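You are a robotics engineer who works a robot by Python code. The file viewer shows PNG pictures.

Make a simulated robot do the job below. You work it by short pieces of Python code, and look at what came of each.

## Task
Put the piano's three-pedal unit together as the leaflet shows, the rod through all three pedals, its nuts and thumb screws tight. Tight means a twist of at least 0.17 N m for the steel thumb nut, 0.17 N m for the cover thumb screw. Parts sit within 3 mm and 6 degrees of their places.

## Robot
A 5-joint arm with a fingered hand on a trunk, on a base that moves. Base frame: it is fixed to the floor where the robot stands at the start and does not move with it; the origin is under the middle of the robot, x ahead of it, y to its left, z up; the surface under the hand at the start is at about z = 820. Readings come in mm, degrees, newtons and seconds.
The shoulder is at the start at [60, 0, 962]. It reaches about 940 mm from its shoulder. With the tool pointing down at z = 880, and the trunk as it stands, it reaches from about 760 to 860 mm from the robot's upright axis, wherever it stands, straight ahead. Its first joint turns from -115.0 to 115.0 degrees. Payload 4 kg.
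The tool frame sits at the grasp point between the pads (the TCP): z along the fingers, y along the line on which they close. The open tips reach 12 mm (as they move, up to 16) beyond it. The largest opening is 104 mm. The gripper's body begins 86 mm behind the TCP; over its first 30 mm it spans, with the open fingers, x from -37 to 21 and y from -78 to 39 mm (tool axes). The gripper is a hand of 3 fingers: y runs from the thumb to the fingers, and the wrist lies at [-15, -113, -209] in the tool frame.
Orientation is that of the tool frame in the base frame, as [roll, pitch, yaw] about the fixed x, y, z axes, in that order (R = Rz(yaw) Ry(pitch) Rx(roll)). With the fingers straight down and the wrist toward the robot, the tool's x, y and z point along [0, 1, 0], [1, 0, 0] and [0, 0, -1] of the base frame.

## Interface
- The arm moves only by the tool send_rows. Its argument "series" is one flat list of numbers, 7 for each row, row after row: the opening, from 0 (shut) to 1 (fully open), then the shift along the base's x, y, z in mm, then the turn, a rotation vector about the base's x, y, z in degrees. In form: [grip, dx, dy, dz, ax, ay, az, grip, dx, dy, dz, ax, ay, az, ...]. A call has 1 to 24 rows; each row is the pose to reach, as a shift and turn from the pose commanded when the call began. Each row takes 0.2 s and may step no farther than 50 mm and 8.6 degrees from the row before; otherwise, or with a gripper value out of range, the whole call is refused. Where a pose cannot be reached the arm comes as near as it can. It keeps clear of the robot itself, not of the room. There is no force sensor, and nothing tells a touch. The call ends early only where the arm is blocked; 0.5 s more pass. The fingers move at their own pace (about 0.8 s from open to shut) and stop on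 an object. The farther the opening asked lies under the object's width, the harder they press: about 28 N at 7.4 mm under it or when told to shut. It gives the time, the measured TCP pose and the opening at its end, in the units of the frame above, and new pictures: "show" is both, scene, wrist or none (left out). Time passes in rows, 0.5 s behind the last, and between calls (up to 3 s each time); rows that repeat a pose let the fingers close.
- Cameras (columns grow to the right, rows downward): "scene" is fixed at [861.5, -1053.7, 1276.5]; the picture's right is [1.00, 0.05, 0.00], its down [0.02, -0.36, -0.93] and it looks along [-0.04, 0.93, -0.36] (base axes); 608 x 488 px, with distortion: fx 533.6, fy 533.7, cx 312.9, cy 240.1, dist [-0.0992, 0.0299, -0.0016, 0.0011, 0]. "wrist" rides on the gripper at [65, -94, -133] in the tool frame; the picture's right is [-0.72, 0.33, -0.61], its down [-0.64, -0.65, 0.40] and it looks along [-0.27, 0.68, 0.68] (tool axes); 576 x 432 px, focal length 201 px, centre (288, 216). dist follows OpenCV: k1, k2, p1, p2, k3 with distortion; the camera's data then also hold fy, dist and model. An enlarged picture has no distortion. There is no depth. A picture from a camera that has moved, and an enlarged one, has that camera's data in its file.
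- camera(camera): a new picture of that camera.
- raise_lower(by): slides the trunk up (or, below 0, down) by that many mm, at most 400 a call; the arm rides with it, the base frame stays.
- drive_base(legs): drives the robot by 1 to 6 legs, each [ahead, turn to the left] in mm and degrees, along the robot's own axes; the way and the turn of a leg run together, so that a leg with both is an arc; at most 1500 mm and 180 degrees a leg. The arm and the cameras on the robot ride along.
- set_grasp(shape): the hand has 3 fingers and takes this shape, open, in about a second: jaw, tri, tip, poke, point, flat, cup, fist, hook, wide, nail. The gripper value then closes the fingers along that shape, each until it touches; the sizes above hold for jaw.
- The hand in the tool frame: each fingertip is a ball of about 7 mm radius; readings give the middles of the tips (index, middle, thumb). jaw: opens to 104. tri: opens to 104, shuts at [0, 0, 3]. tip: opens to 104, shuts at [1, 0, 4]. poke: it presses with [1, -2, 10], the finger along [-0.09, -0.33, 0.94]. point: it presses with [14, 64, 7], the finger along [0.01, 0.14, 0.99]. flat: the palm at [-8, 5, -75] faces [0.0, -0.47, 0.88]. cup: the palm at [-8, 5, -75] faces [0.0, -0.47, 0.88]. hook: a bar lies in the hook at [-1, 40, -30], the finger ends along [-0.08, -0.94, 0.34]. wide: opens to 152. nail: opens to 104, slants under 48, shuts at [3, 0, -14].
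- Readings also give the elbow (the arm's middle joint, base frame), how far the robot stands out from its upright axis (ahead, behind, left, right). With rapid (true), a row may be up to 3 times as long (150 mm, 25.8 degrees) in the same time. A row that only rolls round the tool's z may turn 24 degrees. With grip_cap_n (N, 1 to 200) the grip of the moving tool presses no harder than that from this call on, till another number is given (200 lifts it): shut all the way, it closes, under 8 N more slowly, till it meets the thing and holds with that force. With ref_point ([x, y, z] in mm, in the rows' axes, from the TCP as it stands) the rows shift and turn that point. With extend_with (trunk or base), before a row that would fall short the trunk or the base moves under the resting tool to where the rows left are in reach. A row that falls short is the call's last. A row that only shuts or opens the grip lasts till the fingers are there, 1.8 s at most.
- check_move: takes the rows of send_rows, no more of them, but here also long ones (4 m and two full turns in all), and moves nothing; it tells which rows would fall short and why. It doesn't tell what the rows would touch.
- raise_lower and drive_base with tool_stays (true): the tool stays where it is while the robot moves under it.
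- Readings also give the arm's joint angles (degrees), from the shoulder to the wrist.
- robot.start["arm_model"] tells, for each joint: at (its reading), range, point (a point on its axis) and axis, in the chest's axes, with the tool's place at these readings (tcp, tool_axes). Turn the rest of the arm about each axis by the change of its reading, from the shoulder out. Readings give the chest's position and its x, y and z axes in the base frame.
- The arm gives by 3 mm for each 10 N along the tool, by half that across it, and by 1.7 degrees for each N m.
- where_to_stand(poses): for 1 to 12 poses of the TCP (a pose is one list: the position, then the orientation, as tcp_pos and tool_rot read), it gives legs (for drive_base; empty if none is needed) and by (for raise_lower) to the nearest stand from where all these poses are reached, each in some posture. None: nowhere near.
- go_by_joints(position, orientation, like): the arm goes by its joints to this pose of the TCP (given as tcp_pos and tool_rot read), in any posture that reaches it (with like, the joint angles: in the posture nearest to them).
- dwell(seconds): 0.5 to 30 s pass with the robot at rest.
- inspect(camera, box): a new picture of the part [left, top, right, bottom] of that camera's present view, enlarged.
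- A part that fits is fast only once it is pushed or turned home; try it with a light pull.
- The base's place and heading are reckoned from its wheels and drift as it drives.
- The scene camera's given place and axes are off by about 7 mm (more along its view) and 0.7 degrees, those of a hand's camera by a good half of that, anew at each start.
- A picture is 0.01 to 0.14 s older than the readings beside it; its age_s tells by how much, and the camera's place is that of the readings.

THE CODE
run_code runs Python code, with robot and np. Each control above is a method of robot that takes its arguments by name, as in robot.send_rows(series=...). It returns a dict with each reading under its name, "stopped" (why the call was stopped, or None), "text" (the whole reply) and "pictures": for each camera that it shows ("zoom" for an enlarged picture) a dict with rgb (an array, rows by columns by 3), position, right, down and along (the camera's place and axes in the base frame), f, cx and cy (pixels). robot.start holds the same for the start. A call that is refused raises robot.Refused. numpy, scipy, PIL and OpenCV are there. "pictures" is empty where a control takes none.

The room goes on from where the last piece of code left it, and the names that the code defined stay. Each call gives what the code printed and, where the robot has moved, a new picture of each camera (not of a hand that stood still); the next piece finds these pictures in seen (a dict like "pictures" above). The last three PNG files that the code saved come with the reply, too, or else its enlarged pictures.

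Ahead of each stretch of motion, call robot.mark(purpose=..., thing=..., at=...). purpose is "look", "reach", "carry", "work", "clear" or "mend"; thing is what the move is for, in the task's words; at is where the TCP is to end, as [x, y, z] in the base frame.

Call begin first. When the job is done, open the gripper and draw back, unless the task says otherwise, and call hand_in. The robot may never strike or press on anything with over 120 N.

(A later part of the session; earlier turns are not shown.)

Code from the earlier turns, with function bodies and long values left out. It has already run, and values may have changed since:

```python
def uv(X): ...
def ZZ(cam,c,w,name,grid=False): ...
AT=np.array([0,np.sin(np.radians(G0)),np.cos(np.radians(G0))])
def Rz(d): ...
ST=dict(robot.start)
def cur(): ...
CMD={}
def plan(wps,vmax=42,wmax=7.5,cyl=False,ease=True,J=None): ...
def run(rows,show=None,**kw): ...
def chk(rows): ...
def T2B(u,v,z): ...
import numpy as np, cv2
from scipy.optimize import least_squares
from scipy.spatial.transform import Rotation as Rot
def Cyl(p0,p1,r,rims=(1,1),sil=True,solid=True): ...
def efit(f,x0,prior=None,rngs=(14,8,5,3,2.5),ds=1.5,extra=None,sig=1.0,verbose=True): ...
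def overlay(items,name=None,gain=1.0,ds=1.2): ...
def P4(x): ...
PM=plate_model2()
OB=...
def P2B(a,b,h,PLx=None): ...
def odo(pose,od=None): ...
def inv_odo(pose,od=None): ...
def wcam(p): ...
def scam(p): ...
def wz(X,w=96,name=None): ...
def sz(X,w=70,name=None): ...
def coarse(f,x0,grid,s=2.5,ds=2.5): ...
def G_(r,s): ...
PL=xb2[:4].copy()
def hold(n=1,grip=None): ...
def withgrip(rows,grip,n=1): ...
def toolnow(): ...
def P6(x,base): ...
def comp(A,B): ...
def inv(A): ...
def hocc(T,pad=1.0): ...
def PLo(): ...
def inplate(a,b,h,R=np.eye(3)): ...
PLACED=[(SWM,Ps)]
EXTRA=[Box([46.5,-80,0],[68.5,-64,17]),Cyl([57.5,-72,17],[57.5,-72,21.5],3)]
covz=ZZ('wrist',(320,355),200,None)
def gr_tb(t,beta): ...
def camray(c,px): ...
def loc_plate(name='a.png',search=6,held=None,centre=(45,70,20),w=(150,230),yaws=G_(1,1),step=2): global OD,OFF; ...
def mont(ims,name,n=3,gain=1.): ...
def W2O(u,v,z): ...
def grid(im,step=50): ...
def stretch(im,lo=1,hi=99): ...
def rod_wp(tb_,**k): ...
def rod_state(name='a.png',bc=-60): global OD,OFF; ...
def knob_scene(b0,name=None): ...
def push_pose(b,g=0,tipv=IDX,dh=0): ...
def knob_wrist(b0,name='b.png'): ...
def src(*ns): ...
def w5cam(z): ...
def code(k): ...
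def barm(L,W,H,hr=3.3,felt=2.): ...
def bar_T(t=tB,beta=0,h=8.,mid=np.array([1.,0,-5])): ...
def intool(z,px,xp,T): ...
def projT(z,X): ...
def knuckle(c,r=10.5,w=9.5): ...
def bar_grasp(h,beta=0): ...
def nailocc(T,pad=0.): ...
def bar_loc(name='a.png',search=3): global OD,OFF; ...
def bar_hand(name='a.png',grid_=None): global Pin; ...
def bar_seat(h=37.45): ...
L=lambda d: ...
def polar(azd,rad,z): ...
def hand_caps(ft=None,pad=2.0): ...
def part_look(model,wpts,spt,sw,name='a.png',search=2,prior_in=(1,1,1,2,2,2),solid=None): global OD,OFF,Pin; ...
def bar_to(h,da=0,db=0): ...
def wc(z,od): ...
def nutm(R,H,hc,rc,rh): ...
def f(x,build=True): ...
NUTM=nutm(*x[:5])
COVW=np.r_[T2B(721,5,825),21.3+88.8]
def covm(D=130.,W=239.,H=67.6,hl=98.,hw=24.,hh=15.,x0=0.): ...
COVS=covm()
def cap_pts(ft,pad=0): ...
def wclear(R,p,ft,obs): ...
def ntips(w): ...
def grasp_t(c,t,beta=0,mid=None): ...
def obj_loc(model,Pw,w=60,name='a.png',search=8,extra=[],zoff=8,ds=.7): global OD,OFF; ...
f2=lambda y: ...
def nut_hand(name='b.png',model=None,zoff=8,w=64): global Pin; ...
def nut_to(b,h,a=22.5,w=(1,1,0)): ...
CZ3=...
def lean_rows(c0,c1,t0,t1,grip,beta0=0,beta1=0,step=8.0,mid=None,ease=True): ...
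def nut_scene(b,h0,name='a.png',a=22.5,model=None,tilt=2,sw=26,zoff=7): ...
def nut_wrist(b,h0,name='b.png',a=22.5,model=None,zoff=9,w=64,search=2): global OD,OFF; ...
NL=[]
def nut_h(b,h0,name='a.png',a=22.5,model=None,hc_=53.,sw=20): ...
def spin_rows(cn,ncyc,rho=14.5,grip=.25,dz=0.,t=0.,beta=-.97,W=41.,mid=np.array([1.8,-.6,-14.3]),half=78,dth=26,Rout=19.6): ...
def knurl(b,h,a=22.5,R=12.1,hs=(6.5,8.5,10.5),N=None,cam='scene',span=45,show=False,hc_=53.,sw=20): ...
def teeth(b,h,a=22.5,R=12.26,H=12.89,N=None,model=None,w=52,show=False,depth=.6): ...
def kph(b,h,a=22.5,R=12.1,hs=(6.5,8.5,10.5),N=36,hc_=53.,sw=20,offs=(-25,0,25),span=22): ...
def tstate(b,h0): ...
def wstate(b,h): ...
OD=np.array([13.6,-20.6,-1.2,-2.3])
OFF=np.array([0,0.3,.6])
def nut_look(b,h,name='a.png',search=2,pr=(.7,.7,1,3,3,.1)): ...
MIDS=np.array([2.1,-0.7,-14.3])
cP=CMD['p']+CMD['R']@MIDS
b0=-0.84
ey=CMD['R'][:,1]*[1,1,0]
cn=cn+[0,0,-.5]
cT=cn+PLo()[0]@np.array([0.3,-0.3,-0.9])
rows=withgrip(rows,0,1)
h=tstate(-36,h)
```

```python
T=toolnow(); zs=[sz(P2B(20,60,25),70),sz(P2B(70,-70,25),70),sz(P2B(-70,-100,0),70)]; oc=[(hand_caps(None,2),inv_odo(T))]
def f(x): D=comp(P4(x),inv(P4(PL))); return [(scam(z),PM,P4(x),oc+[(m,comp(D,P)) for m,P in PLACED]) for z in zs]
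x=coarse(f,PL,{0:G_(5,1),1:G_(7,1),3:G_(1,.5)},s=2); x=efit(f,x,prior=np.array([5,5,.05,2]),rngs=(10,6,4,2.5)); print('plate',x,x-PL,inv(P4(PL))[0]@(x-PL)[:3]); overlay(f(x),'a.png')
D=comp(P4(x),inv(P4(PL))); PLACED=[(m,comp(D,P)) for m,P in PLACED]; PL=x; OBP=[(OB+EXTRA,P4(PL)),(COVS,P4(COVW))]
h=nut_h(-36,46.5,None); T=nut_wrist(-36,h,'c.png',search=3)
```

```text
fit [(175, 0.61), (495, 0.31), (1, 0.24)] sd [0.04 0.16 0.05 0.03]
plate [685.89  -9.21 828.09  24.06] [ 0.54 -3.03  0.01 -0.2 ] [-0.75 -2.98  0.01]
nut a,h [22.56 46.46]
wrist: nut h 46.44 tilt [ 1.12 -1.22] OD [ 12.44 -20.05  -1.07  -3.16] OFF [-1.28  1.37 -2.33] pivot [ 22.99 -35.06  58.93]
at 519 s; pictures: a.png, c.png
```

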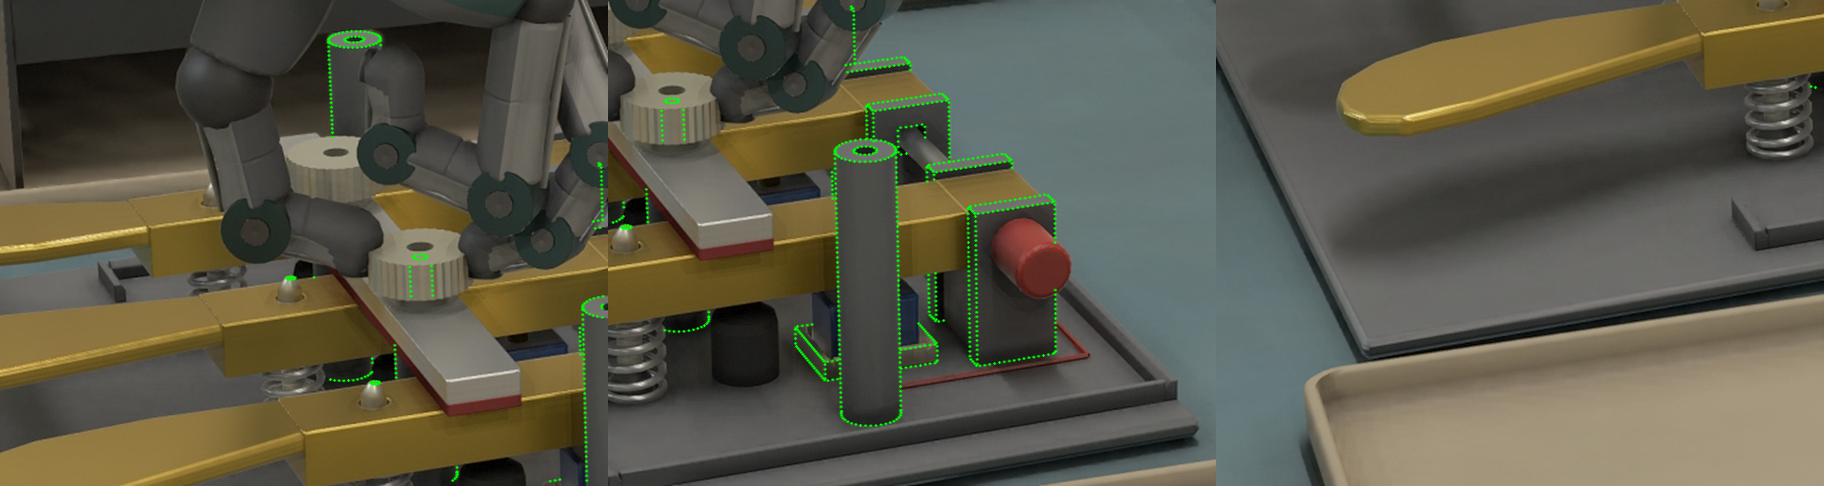

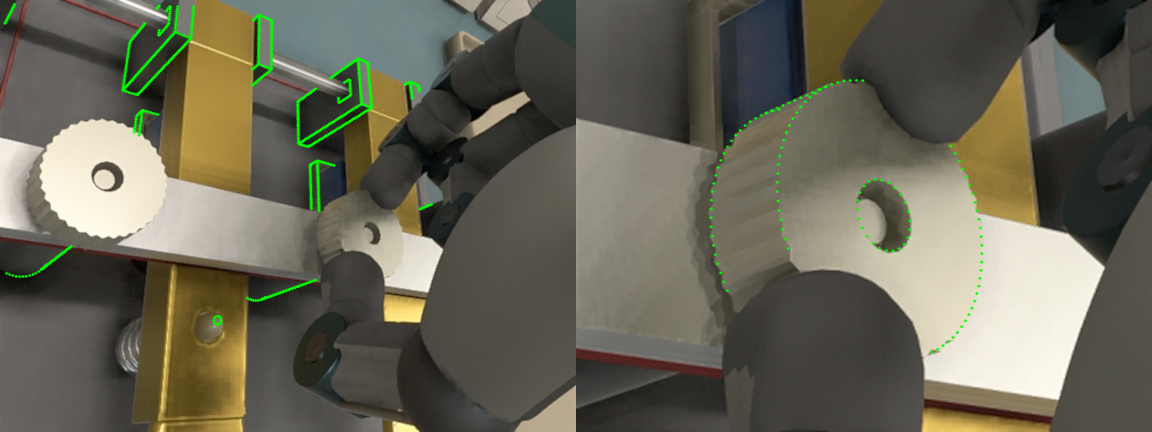

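```python
OD[3]=-2.25; OD[:3]=[14.3,-19.8,-0.3]
cT2=cT+Rz(-2.3)@np.array([0.45,-3.15,-0.6])
rows=hold(1,.29)+lean_rows(cT,cT2,-2,-36,.29,-.97,-.97,step=8.3); run(rows); h=tstate(-36,46.46)
def nut_wrist(b,h0,name='b.png',a=22.5,model=None,zoff=9,w=64,search=2):
    global OD,OFF
    model=model or NUTM
    T=toolnow(); z=wz(inplate(a,b,h0+zoff)[1],w); zp=wz(inplate(35,50,40)[1],280)
    def f(x):
        od=x[:4]; Pn=comp(odo(P4(PL),od),P6(np.r_[x[4:9],0],(np.eye(3),np.array([a,b,h0])))); oc=[hocc(T,1.0)]
        return [(wcam(zp),PM,odo(P4(PL),od),oc+[(model,Pn)]+[(pm,odo(pp,od)) for pm,pp in PLACED]),(wcam(z),model,Pn,oc)]
    x=np.r_[OD,np.zeros(5)]; x=coarse(lambda x:f(x)[:1],x,{0:G_(search,1),1:G_(search,1),2:G_(1,1)},s=2.5); x=coarse(lambda x:f(x)[1:],x,{6:G_(2,.5)},s=2.5,ds=1)
    x=efit(f,x,prior=np.r_[5,5,2,.2,.15,.15,1,1,1],rngs=(8,5,3,2.5),ds=1.,verbose=False); OD=x[:4]; OFF=CMD['p']-T[1]; overlay(f(x),name,ds=.8)
    I_=comp(inv(PLo()),T); print('wrist: nut h',round(h0+x[6],2),'tilt',x[7:9],'OD',OD,'OFF',OFF,'pivot',I_[0]@MIDS+I_[1]); return T
T=nut_wrist(-36,h,'c.png',search=3); mont(NL[-1:],'a.png')
```

```text
t 521.5 tcp [746.5 -59.  872.5] err [ 1.55  1.7  -0.2 ] rot err [ 0.16 -0.1   0.12] w 30.6 q [95.5, 16.4, 0.0, 105.9, 0.0, 7.2, -49.4] chest [140.4, -16.7, 892.0]
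nut a,h [22.67 46.47]
  knurl [(1.5, 9.1), (1.1, 1.2), (5.7, 5.8)] tips [1.9, 22.1, -13.6] [0.7, -23.5, -14.7] yaw 7.4
wrist: nut h 46.59 tilt [ 0.2  -0.16] OD [ 14.46 -19.46  -0.42  -2.32] OFF [-1.58 -1.83  0.55] pivot [ 23.22 -35.44  54.81]
at 522 s; pictures: scene, wrist, c.png, a.png
```

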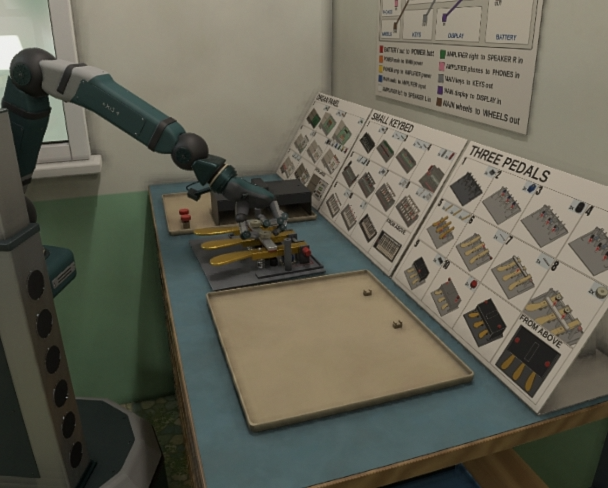

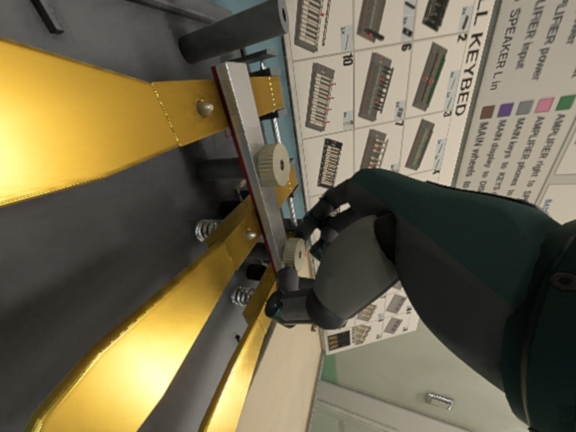

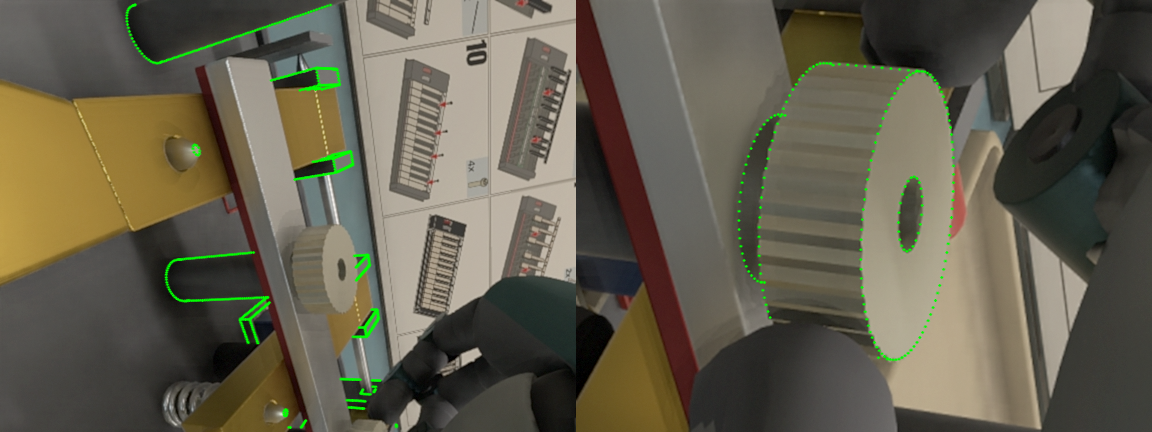

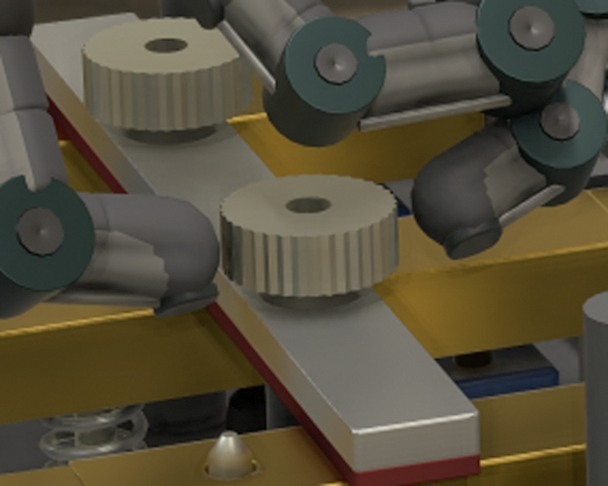

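```python
cT3=cT2+PLo()[0]@np.array([-.5,-.5,0])
run(hold(1,0),grip_cap_n=22)
run(lean_rows(cT2,cT3,-36,-12,0,-.97,-.97,step=6.5)); h=tstate(-36,h)
run(lean_rows(cT3,cT3,-12,-6,0,-.97,-.97,step=6,ease=False)); h=tstate(-36,h); wstate(-36,46.46)
run(lean_rows(cT3,cT3+[0,0,.2],-6,7,0,-.97,-.97,step=6,ease=False)); wstate(-36,46.46)
run(lean_rows(cT3+[0,0,.2],cT3+[0,0,.4],7,14,0,-.97,-.97,step=6,ease=False)); wstate(-36,46.46)
mont(NL[-5:],'a.png',n=3)
```

```text
t 522.8 tcp [746.3 -59.4 873. ] err [1.35 1.3  0.3 ] rot err [ 0.16 -0.1   0.12] w 16.8 q [95.5, 16.3, 0.0, 105.9, 0.0, 7.1, -49.5] chest [140.3, -16.6, 892.0]
t 524.6 tcp [742.2 -56.5 872.2] err [1.85 1.38 2.71] rot err [-0.18 -0.22  0.32] w 15.6 q [97.2, 19.9, 0.0, 96.1, 0.0, 24.1, -19.3] chest [140.4, -16.8, 892.0]
nut a,h [22.58 46.41]
  knurl [(0.1, 4.5), (4.8, 0.7), (4.3, 5.9)] tips [2.7, 14.9, -12.8] [1.9, -17.2, -14.2] yaw -16.4
t 525.4 tcp [742.6 -56.2 870.4] err [2.86 0.38 1.36] rot err [ 0.09 -0.23  0.04] w 15.7 q [97.7, 20.3, 0.0, 95.2, 0.0, 25.9, -9.5] chest [140.5, -17.0, 892.0]
nut a,h [22.58 46.41]
  knurl [(4.3, 3.6), (9.1, 1.9), (8.6, 7.0)] tips [2.7, 14.9, -12.8] [1.6, -16.8, -13.5] yaw -24.5
  teeth (9.5, 0.042) tips [2.7, 14.9, -12.8] [1.6, -16.8, -13.5] yaw -24.5 yaw err 0.04
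t 526.6 tcp [742.  -52.9 869.5] err [2.27 0.71 0.71] rot err [-0.11 -0.3   0.29] w 16.0 q [98.6, 19.5, 0.0, 97.2, 0.0, 24.5, 11.2] chest [140.6, -17.1, 892.0]
  teeth (6.3, 0.065) tips [2.7, 14.9, -12.8] [-0.9, -17.7, -15.0] yaw -41.9 yaw err 0.29
t 527.5 tcp [741.2 -52.8 868.4] err [ 0.72 -0.62 -0.66] rot err [ 0.18  0.12 -0.12] w 15.7 q [99.0, 18.6, 0.0, 99.8, 0.0, 21.6, 22.2] chest [139.7, -18.9, 891.1]
  teeth (6.8, 0.039) tips [3.1, 15.1, -13.6] [0.9, -15.8, -14.9] yaw -51.1 yaw err -0.12
at 527 s; pictures: scene, wrist, a.png
```

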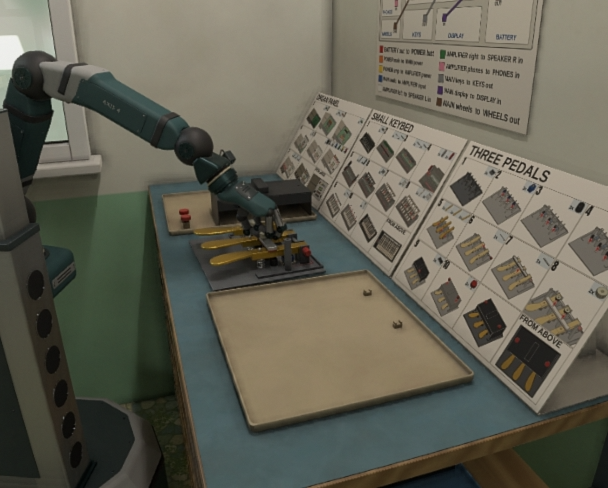

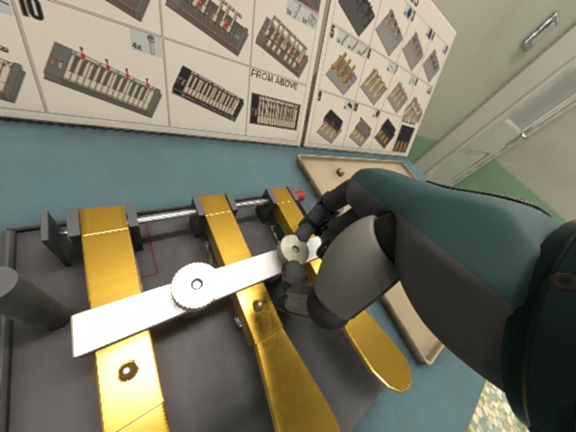

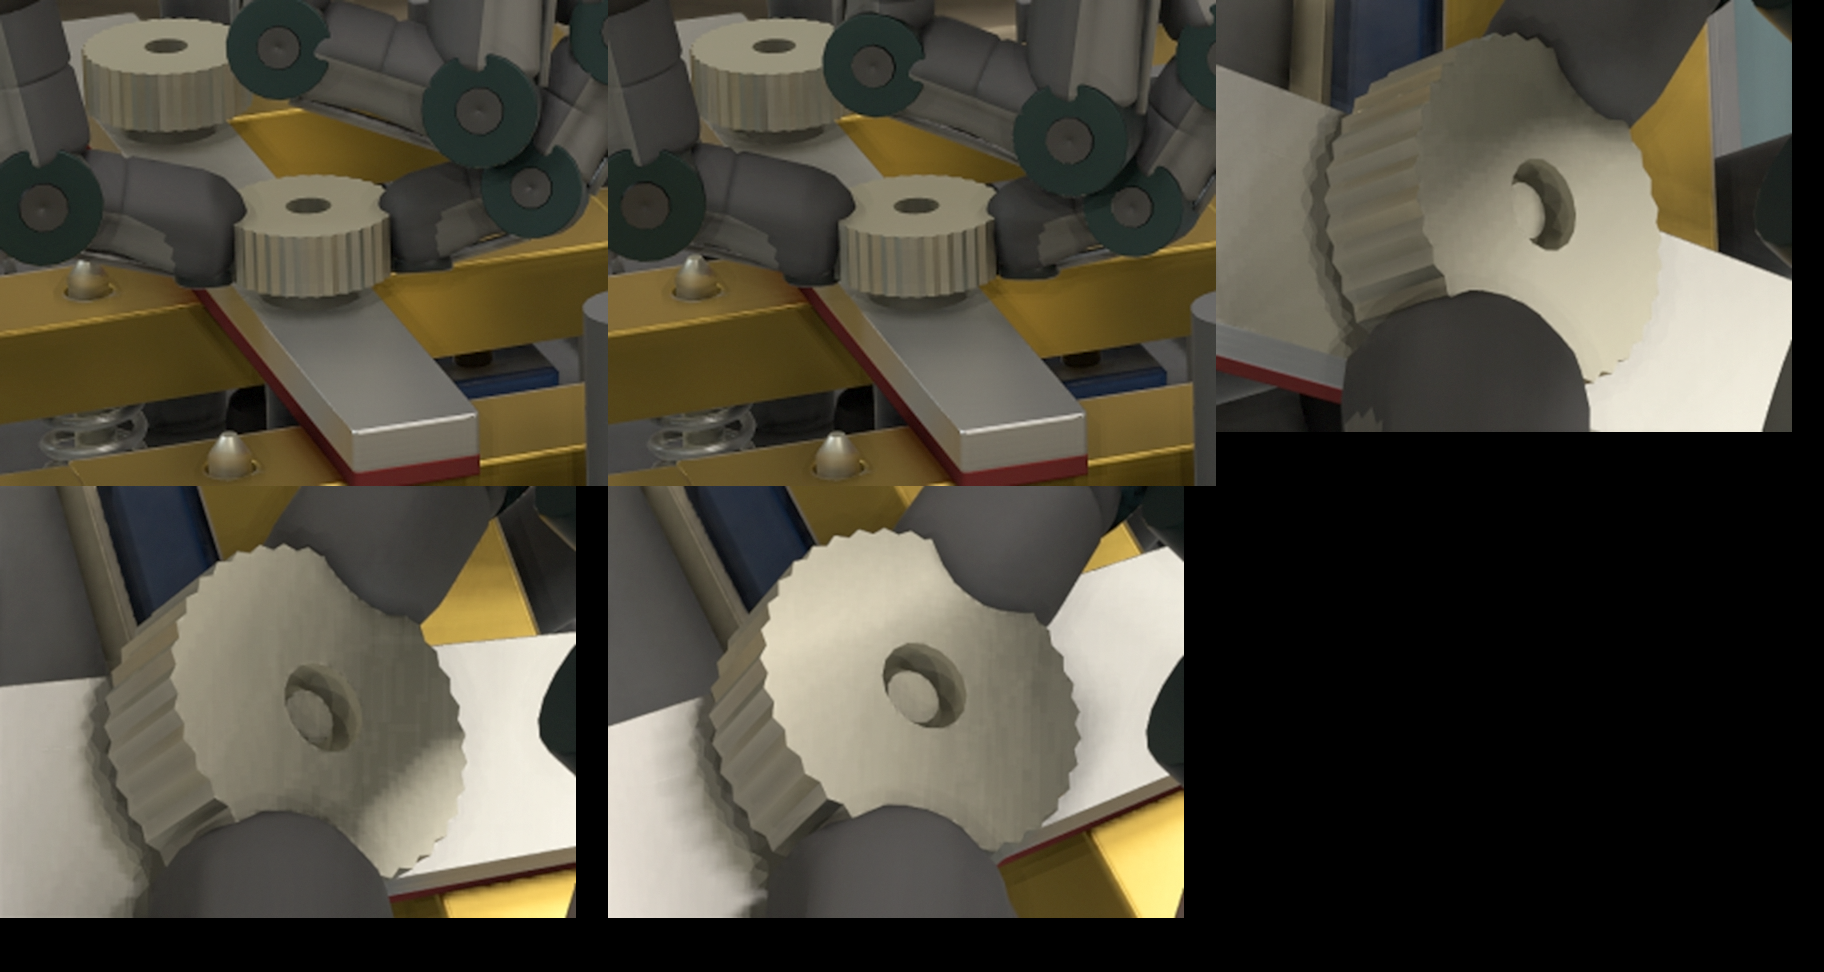

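```python
cU=cT3+PLo()[0]@np.array([-.3,.3,-.1])
rows=hold(1,.29)+lean_rows(cT3+[0,0,.4],cU,14,-24,.29,-.97,-.97,step=8.2); run(rows); h=tstate(-36,46.43)
run(hold(1,0),grip_cap_n=28)
run(lean_rows(cU,cU,-24,-11,0,-.97,-.97,step=6,ease=False)); h=tstate(-36,h)
run(lean_rows(cU,cU,-11,-5,0,-.97,-.97,step=6,ease=False)); h=tstate(-36,h); wstate(-36,46.43)
run(lean_rows(cU,cU,-5,1,0,-.97,-.97,step=6,ease=False)); h=tstate(-36,h); wstate(-36,46.43)
mont(NL[-5:],'a.png',n=3)
```

```text
t 530.6 tcp [743.2 -59.8 870.9] err [1.23 0.01 0.17] rot err [-0.09 -0.07  0.13] w 31.2 q [96.4, 18.1, 0.0, 100.4, 0.0, 17.4, -36.0] chest [141.2, -18.5, 891.9]
nut a,h [22.62 46.47]
  knurl [(3.4, 7.3), (2.5, 0.4), (7.6, 6.3)] tips [2.6, 22.3, -14.0] [2.3, -23.3, -14.9] yaw -2.7
t 531.9 tcp [741.5 -59.6 869.5] err [-0.47  0.21 -1.23] rot err [-0.02  0.05 -0.21] w 21.7 q [96.4, 18.1, 0.0, 100.4, 0.0, 17.4, -35.9] chest [141.5, -18.6, 891.8]
t 533.1 tcp [740.2 -56.7 869.6] err [0.35 0.81 0.3 ] rot err [ 0.01 -0.21  0.1 ] w 17.9 q [97.2, 19.8, 0.0, 96.3, 0.0, 24.4, -17.5] chest [141.5, -18.5, 891.9]
nut a,h [22.61 46.39]
  knurl [(5.2, 4.6), (10.0, 1.2), (9.5, 6.6)] tips [2.0, 16.8, -14.1] [1.4, -15.1, -15.1] yaw -17.7
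t 533.9 tcp [740.8 -54.5 868.8] err [ 1.51  1.69 -0.08] rot err [-0.14 -0.62  0.15] w 17.8 q [97.6, 19.9, 0.0, 96.1, 0.0, 25.1, -8.0] chest [141.2, -18.9, 891.9]
nut a,h [22.61 46.38]
  knurl [(8.4, 3.1), (2.8, 1.7), (2.6, 6.4)] tips [3.0, 17.6, -14.9] [1.4, -15.1, -15.1] yaw -25.6
  teeth (2.5, 0.029) tips [3.0, 17.6, -14.9] [1.4, -15.1, -15.1] yaw -25.6 yaw err 0.15
t 534.7 tcp [739.9 -53.1 868.9] err [0.79 1.7  0.3 ] rot err [ 0.01 -0.44  0.05] w 17.9 q [98.1, 19.9, 0.0, 96.1, 0.0, 25.5, 1.6] chest [141.1, -18.9, 891.9]
nut a,h [22.59 46.37]
  knurl [(0.8, 2.4), (5.4, 2.6), (5.0, 6.8)] tips [3.5, 16.3, -14.0] [-0.2, -15.6, -15.3] yaw -33.9
  teeth (5.3, 0.046) tips [3.5, 16.3, -14.0] [-0.2, -15.6, -15.3] yaw -33.9 yaw err 0.05
at 535 s; pictures: scene, wrist, a.png
```

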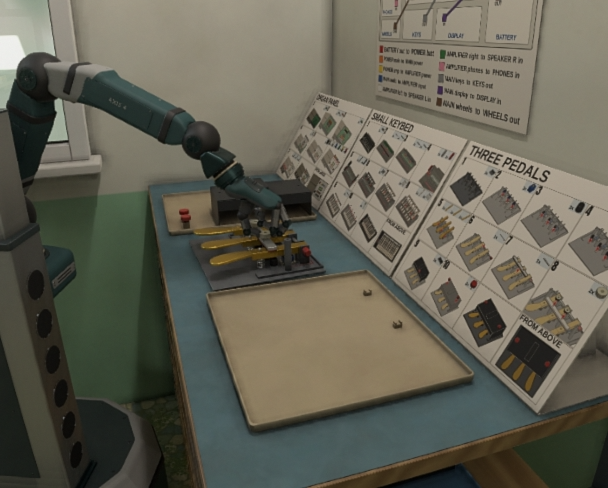

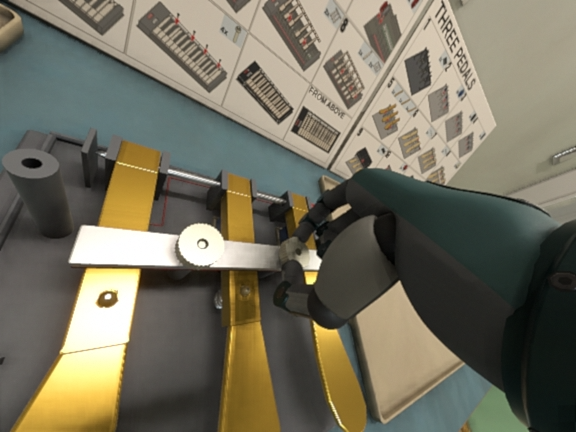

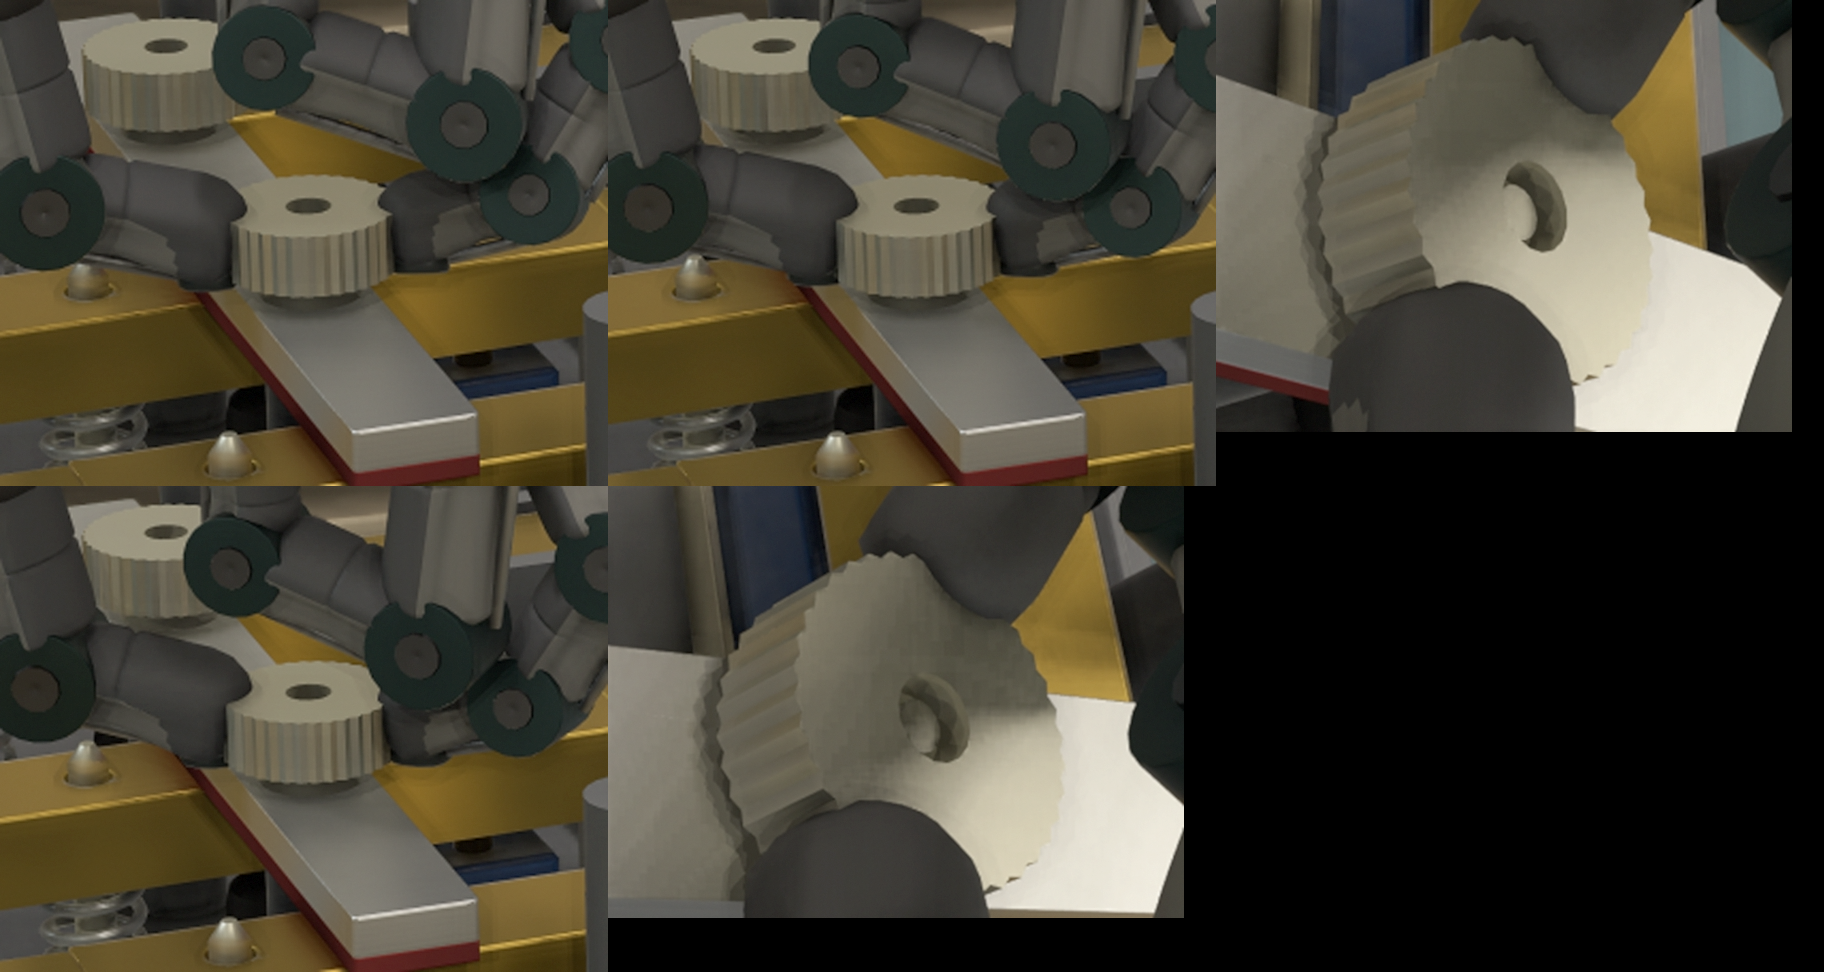

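```python
run(lean_rows(cU,cU+[0,0,.15],1,8,0,-.97,-.97,step=6,ease=False)); wstate(-36,46.43)
run(lean_rows(cU+[0,0,.15],cU+[0,0,.3],8,15,0,-.97,-.97,step=6,ease=False)); wstate(-36,46.43)
mont(NL[-2:],'a.png',n=3)
```

```text
t 535.4 tcp [740.2 -52.  868.4] err [ 0.78  1.22 -0.24] rot err [-0.06 -0.42  0.09] w 17.9 q [98.6, 19.3, 0.0, 97.7, 0.0, 23.9, 12.9] chest [141.0, -19.0, 891.8]
  teeth (5.6, 0.057) tips [5.7, 17.2, -14.0] [-1.4, -15.0, -14.7] yaw -43.2 yaw err 0.09
t 536.3 tcp [740.9 -50.7 869.5] err [0.67 1.12 0.62] rot err [-0.28 -0.5   0.36] w 17.8 q [99.0, 18.2, 0.0, 100.5, 0.0, 20.3, 23.3] chest [141.1, -18.9, 891.9]
  teeth (1.9, 0.075) tips [5.7, 17.2, -14.0] [-1.4, -15.0, -14.7] yaw -51.7 yaw err 0.36
at 536 s; pictures: scene, wrist, a.png
```

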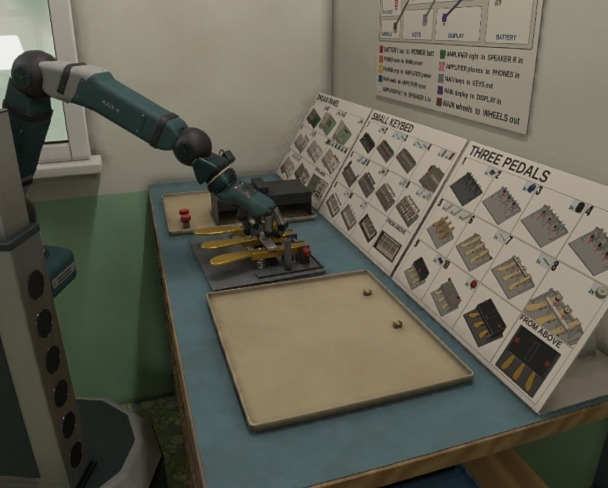

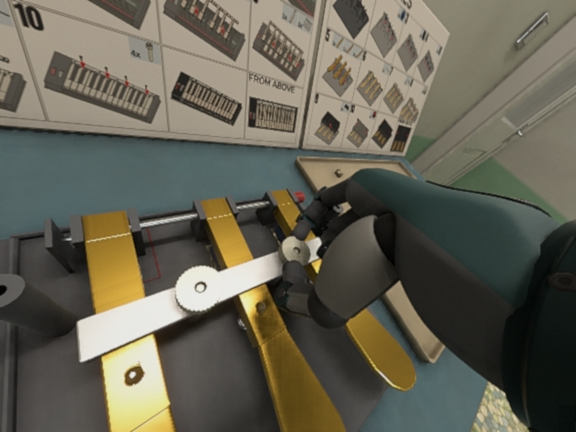

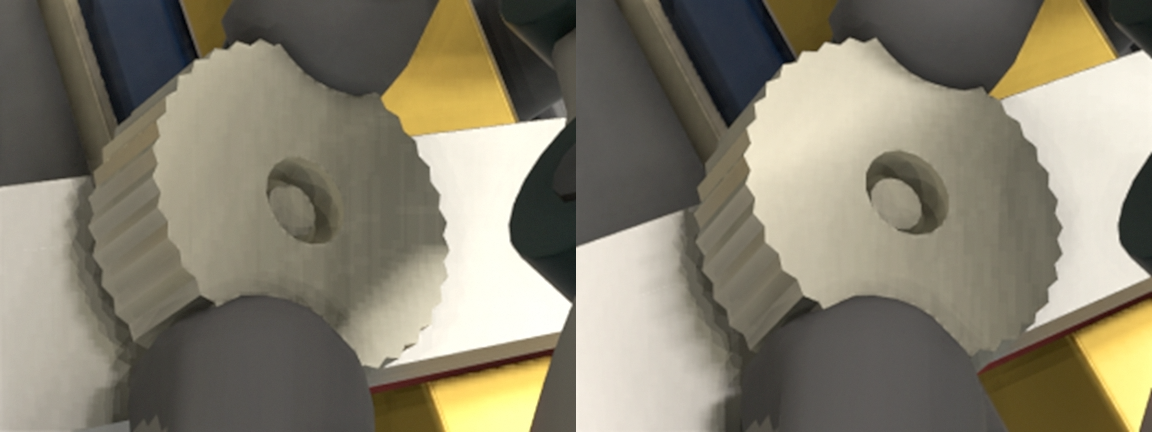

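```python
run(lean_rows(cU+[0,0,.3],cU+[0,0,.45],15,21,0,-.97,-.97,step=5,ease=False)); wstate(-36,46.43)
run(lean_rows(cU+[0,0,.45],cU+[0,0,.6],21,28,0,-.97,-.97,step=5,ease=False)); wstate(-36,46.43)
mont(NL[-2:],'a.png',n=3)
```

```text
t 537.2 tcp [741.8 -49.5 868.8] err [ 0.58  1.32 -0.49] rot err [-0.17 -0.41  0.27] w 17.8 q [99.2, 17.2, 0.0, 103.3, 0.0, 16.5, 31.7] chest [141.1, -19.0, 891.9]
  teeth (5.8, 0.089) tips [5.7, 17.2, -14.0] [0.6, -14.5, -15.1] yaw -58.4 yaw err 0.27
t 537.9 tcp [742.3 -48.9 870.1] err [-0.29  1.    0.17] rot err [-0.37 -0.26  0.46] w 17.8 q [99.3, 16.1, 0.0, 107.0, 0.0, 10.5, 40.3] chest [141.1, -18.9, 891.9]
  teeth (7.2, 0.09) tips [5.7, 17.2, -14.0] [0.6, -14.5, -15.1] yaw -64.8 yaw err 0.46
at 538 s; pictures: scene, wrist, a.png
```

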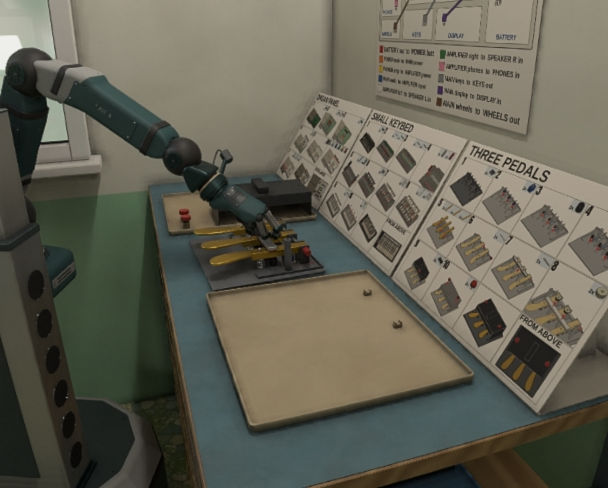

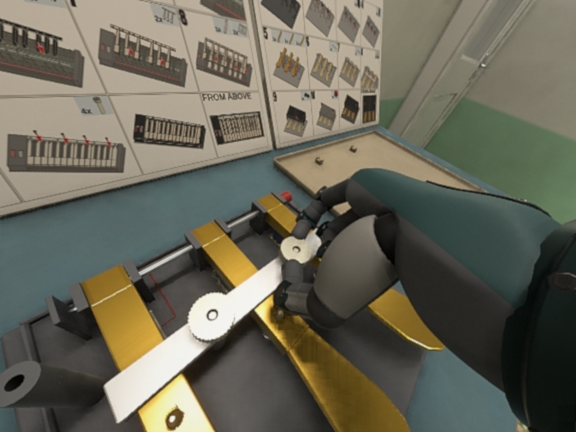

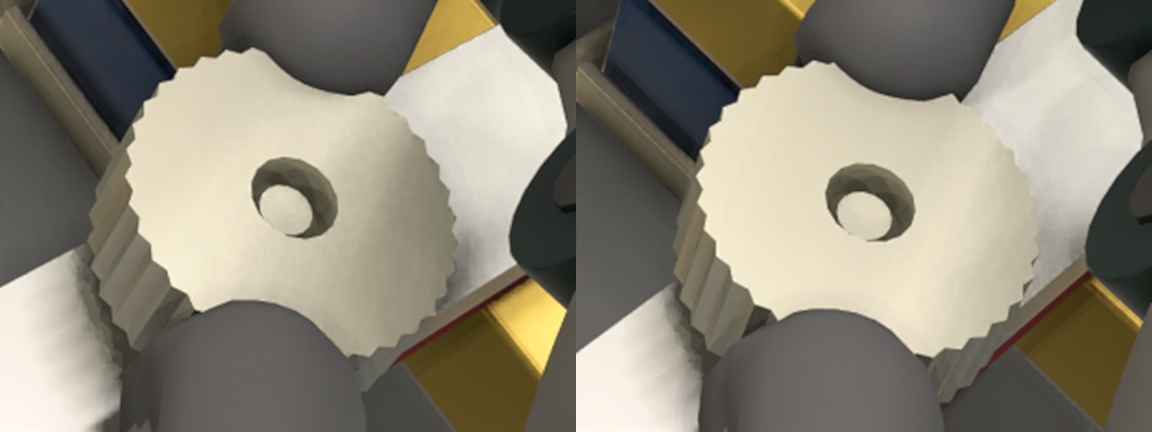

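```python
def far_shots(cs): return [ZZ('wrist',c,90,None) for c in cs]
def far_rot(A,B):
    D0=[];D1=[]
    for a,b in zip(A,B):
        ga,gb=[cv2.GaussianBlur(cv2.cvtColor(x['rgb'],cv2.COLOR_RGB2GRAY),(0,0),1.5) for x in (a,b)]
        pts=cv2.goodFeaturesToTrack(ga,40,.05,15)
        if pts is None: continue
        q,st,_=cv2.calcOpticalFlowPyrLK(ga,gb,pts,None,winSize=(41,41),maxLevel=3); ok=st[:,0]==1; ca=wcam(a)
        print('  shift px',np.median((q-pts)[ok,0],0),ok.sum(),'dir',uv(ca['R'][:,2]))
        for u_,v_ in zip(pts[ok,0],q[ok,0]): D0.append(camray(ca,u_)[1]); D1.append(camray(ca,v_)[1])
    D0,D1=np.array(D0),np.array(D1)
    s=least_squares(lambda w:(Rot.from_rotvec(np.radians(w)).apply(D0)-D1).ravel()*57.3,np.zeros(3),loss='soft_l1',f_scale=.02); print('hand was turned by (deg, base axes)',s.x); return s.x
FC=[(470,50),(445,100),(520,45)]
A=far_shots(FC); R_l=cur()[1]; ql=list(ST['joint angles'])
robot.mark(purpose='clear',thing='steel thumb nut',at=[float(v) for v in CMD['p']+[0,0,25]])
run(hold(1,.33),grip_cap_n=6)
B=far_shots(FC); w=far_rot(A,B); print('by readings',np.degrees(Rot.from_matrix(R_l@cur()[1].T).as_rotvec()),np.array(ql)-ST['joint angles'],'roll axis',CMD['R']@AT,'pinch axis',CMD['R'][:,1]); wstate(-36,46.43)
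mont([a['rgb'] for a in A],'a.png')
```

```text
t 539.0 tcp [743.5 -49.8 870.4] err [0.91 0.1  0.47] rot err [-0.07  0.06  0.2 ] w 34.7 q [99.4, 16.2, 0.0, 106.7, 0.0, 11.2, 40.5] chest [141.2, -18.4, 891.9]
  shift px [ -2.43 -22.68] 11 dir [ 0.38 -0.6  -0.71]
  shift px [ -2.03 -21.41] 7 dir [ 0.38 -0.6  -0.71]
  shift px [ -2.03 -23.39] 11 dir [ 0.38 -0.6  -0.71]
hand was turned by (deg, base axes) [-0.23 -0.48  0.41]
by readings [-0.3  -0.33  0.27] [-0.1 -0.1  0.   0.3  0.  -0.7 -0.2] roll axis [ 0.7  -0.15 -0.69] pinch axis [ 0.73 -0.69  0.02]
  teeth (6.4, 0.064) tips [2.0, 25.6, -14.5] [1.6, -24.8, -15.4] yaw -65.1 yaw err 0.2
at 539 s; pictures: scene, wrist, a.png
```

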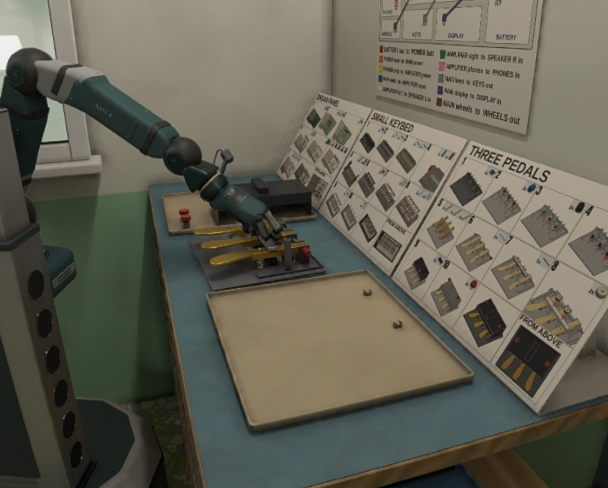

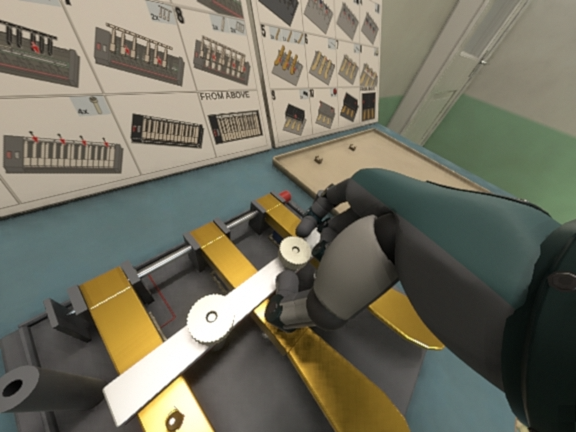

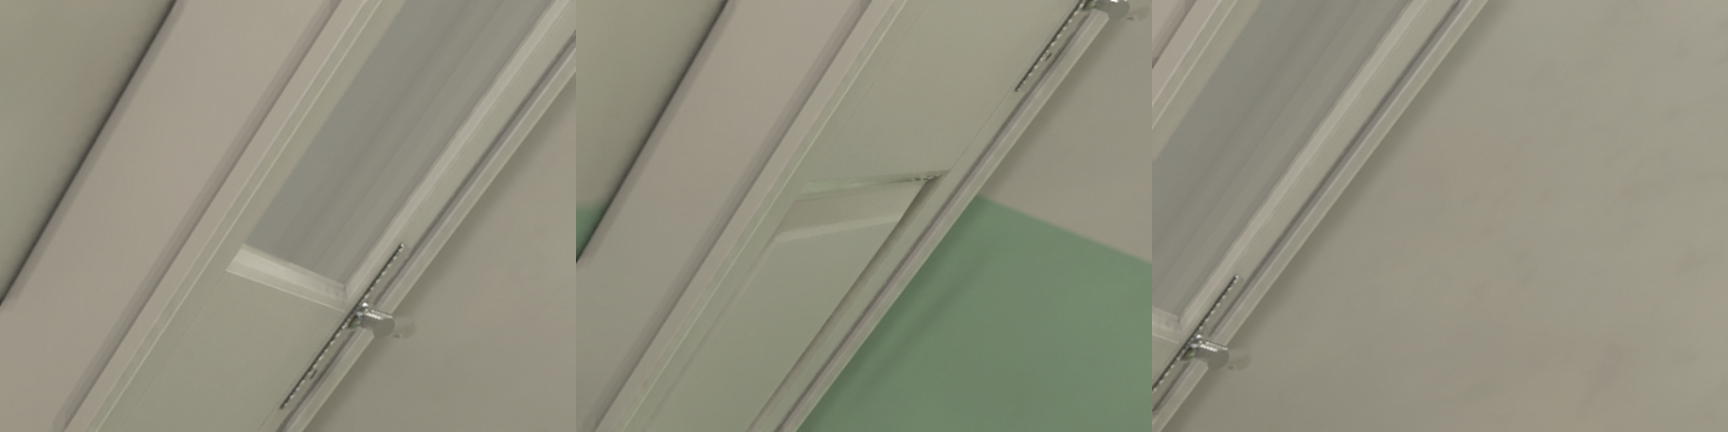

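```python
PLACED.append((NUTM,comp(P4(PL),(np.eye(3),np.array([22.5,-36,46.4]))))); EXTRA.append(Cyl([22.5,-36,46.4],[22.5,-36,59.3],12.3)); OBP=[(OB+EXTRA,P4(PL)),(COVS,P4(COVW))]
g0,r0=CMD['g'],CMD['r']; g1,r1=gr_tb(-15,0)
rows=plan([(CMD['p']+[0,0,22],g0,r0,.36),(W2O(640,-275,985),g1,r1,.6)],vmax=36,wmax=8); print(len(rows),chk(rows),[wclear(q[2],q[1],ntips(38),OBP)[0] for q in rows]); run(rows)
T=loc_plate('a.png',search=4,centre=(45,60,20),w=(190,260))
hz=[sz(T2B(722,5,900),30),wz(W2O(722,5,900),70),wz(W2O(722,-20,880),200)]
CZ4=dict(od=OD.copy(),T=T,z=hz[1:]); sH=hz[0]
mont([grid(stretch(z['rgb'])) for z in hz+[CZ3['z'][0],CZ3['z'][1],covz]],'c.png')
```

```text
11 ['every row is in reach'] [12.3, 44.4, 68.3, 81.6, 90.7, 97.3, 101.7, 103.7, 104.4, 104.1, 103.7]
t 541.7 tcp [715.9 -39.7 984.1] err [ 0.1   1.42 -0.48] rot err [0.   0.   0.12] w 61.2 q [95.7, 11.2, 0.0, 89.2, 0.0, 40.0, -24.0] chest [141.2, -18.5, 891.9]
fit [(787, 0.42), (956, 0.39)] sd [0.15 0.03 0.15 0.04]
OD [ 12.29 -18.39  -2.18  -2.44] [-2.17  1.07 -1.76 -0.12]
OFF [ 1.42 -1.86  1.39]
at 542 s; pictures: scene, wrist, a.png, c.png
```

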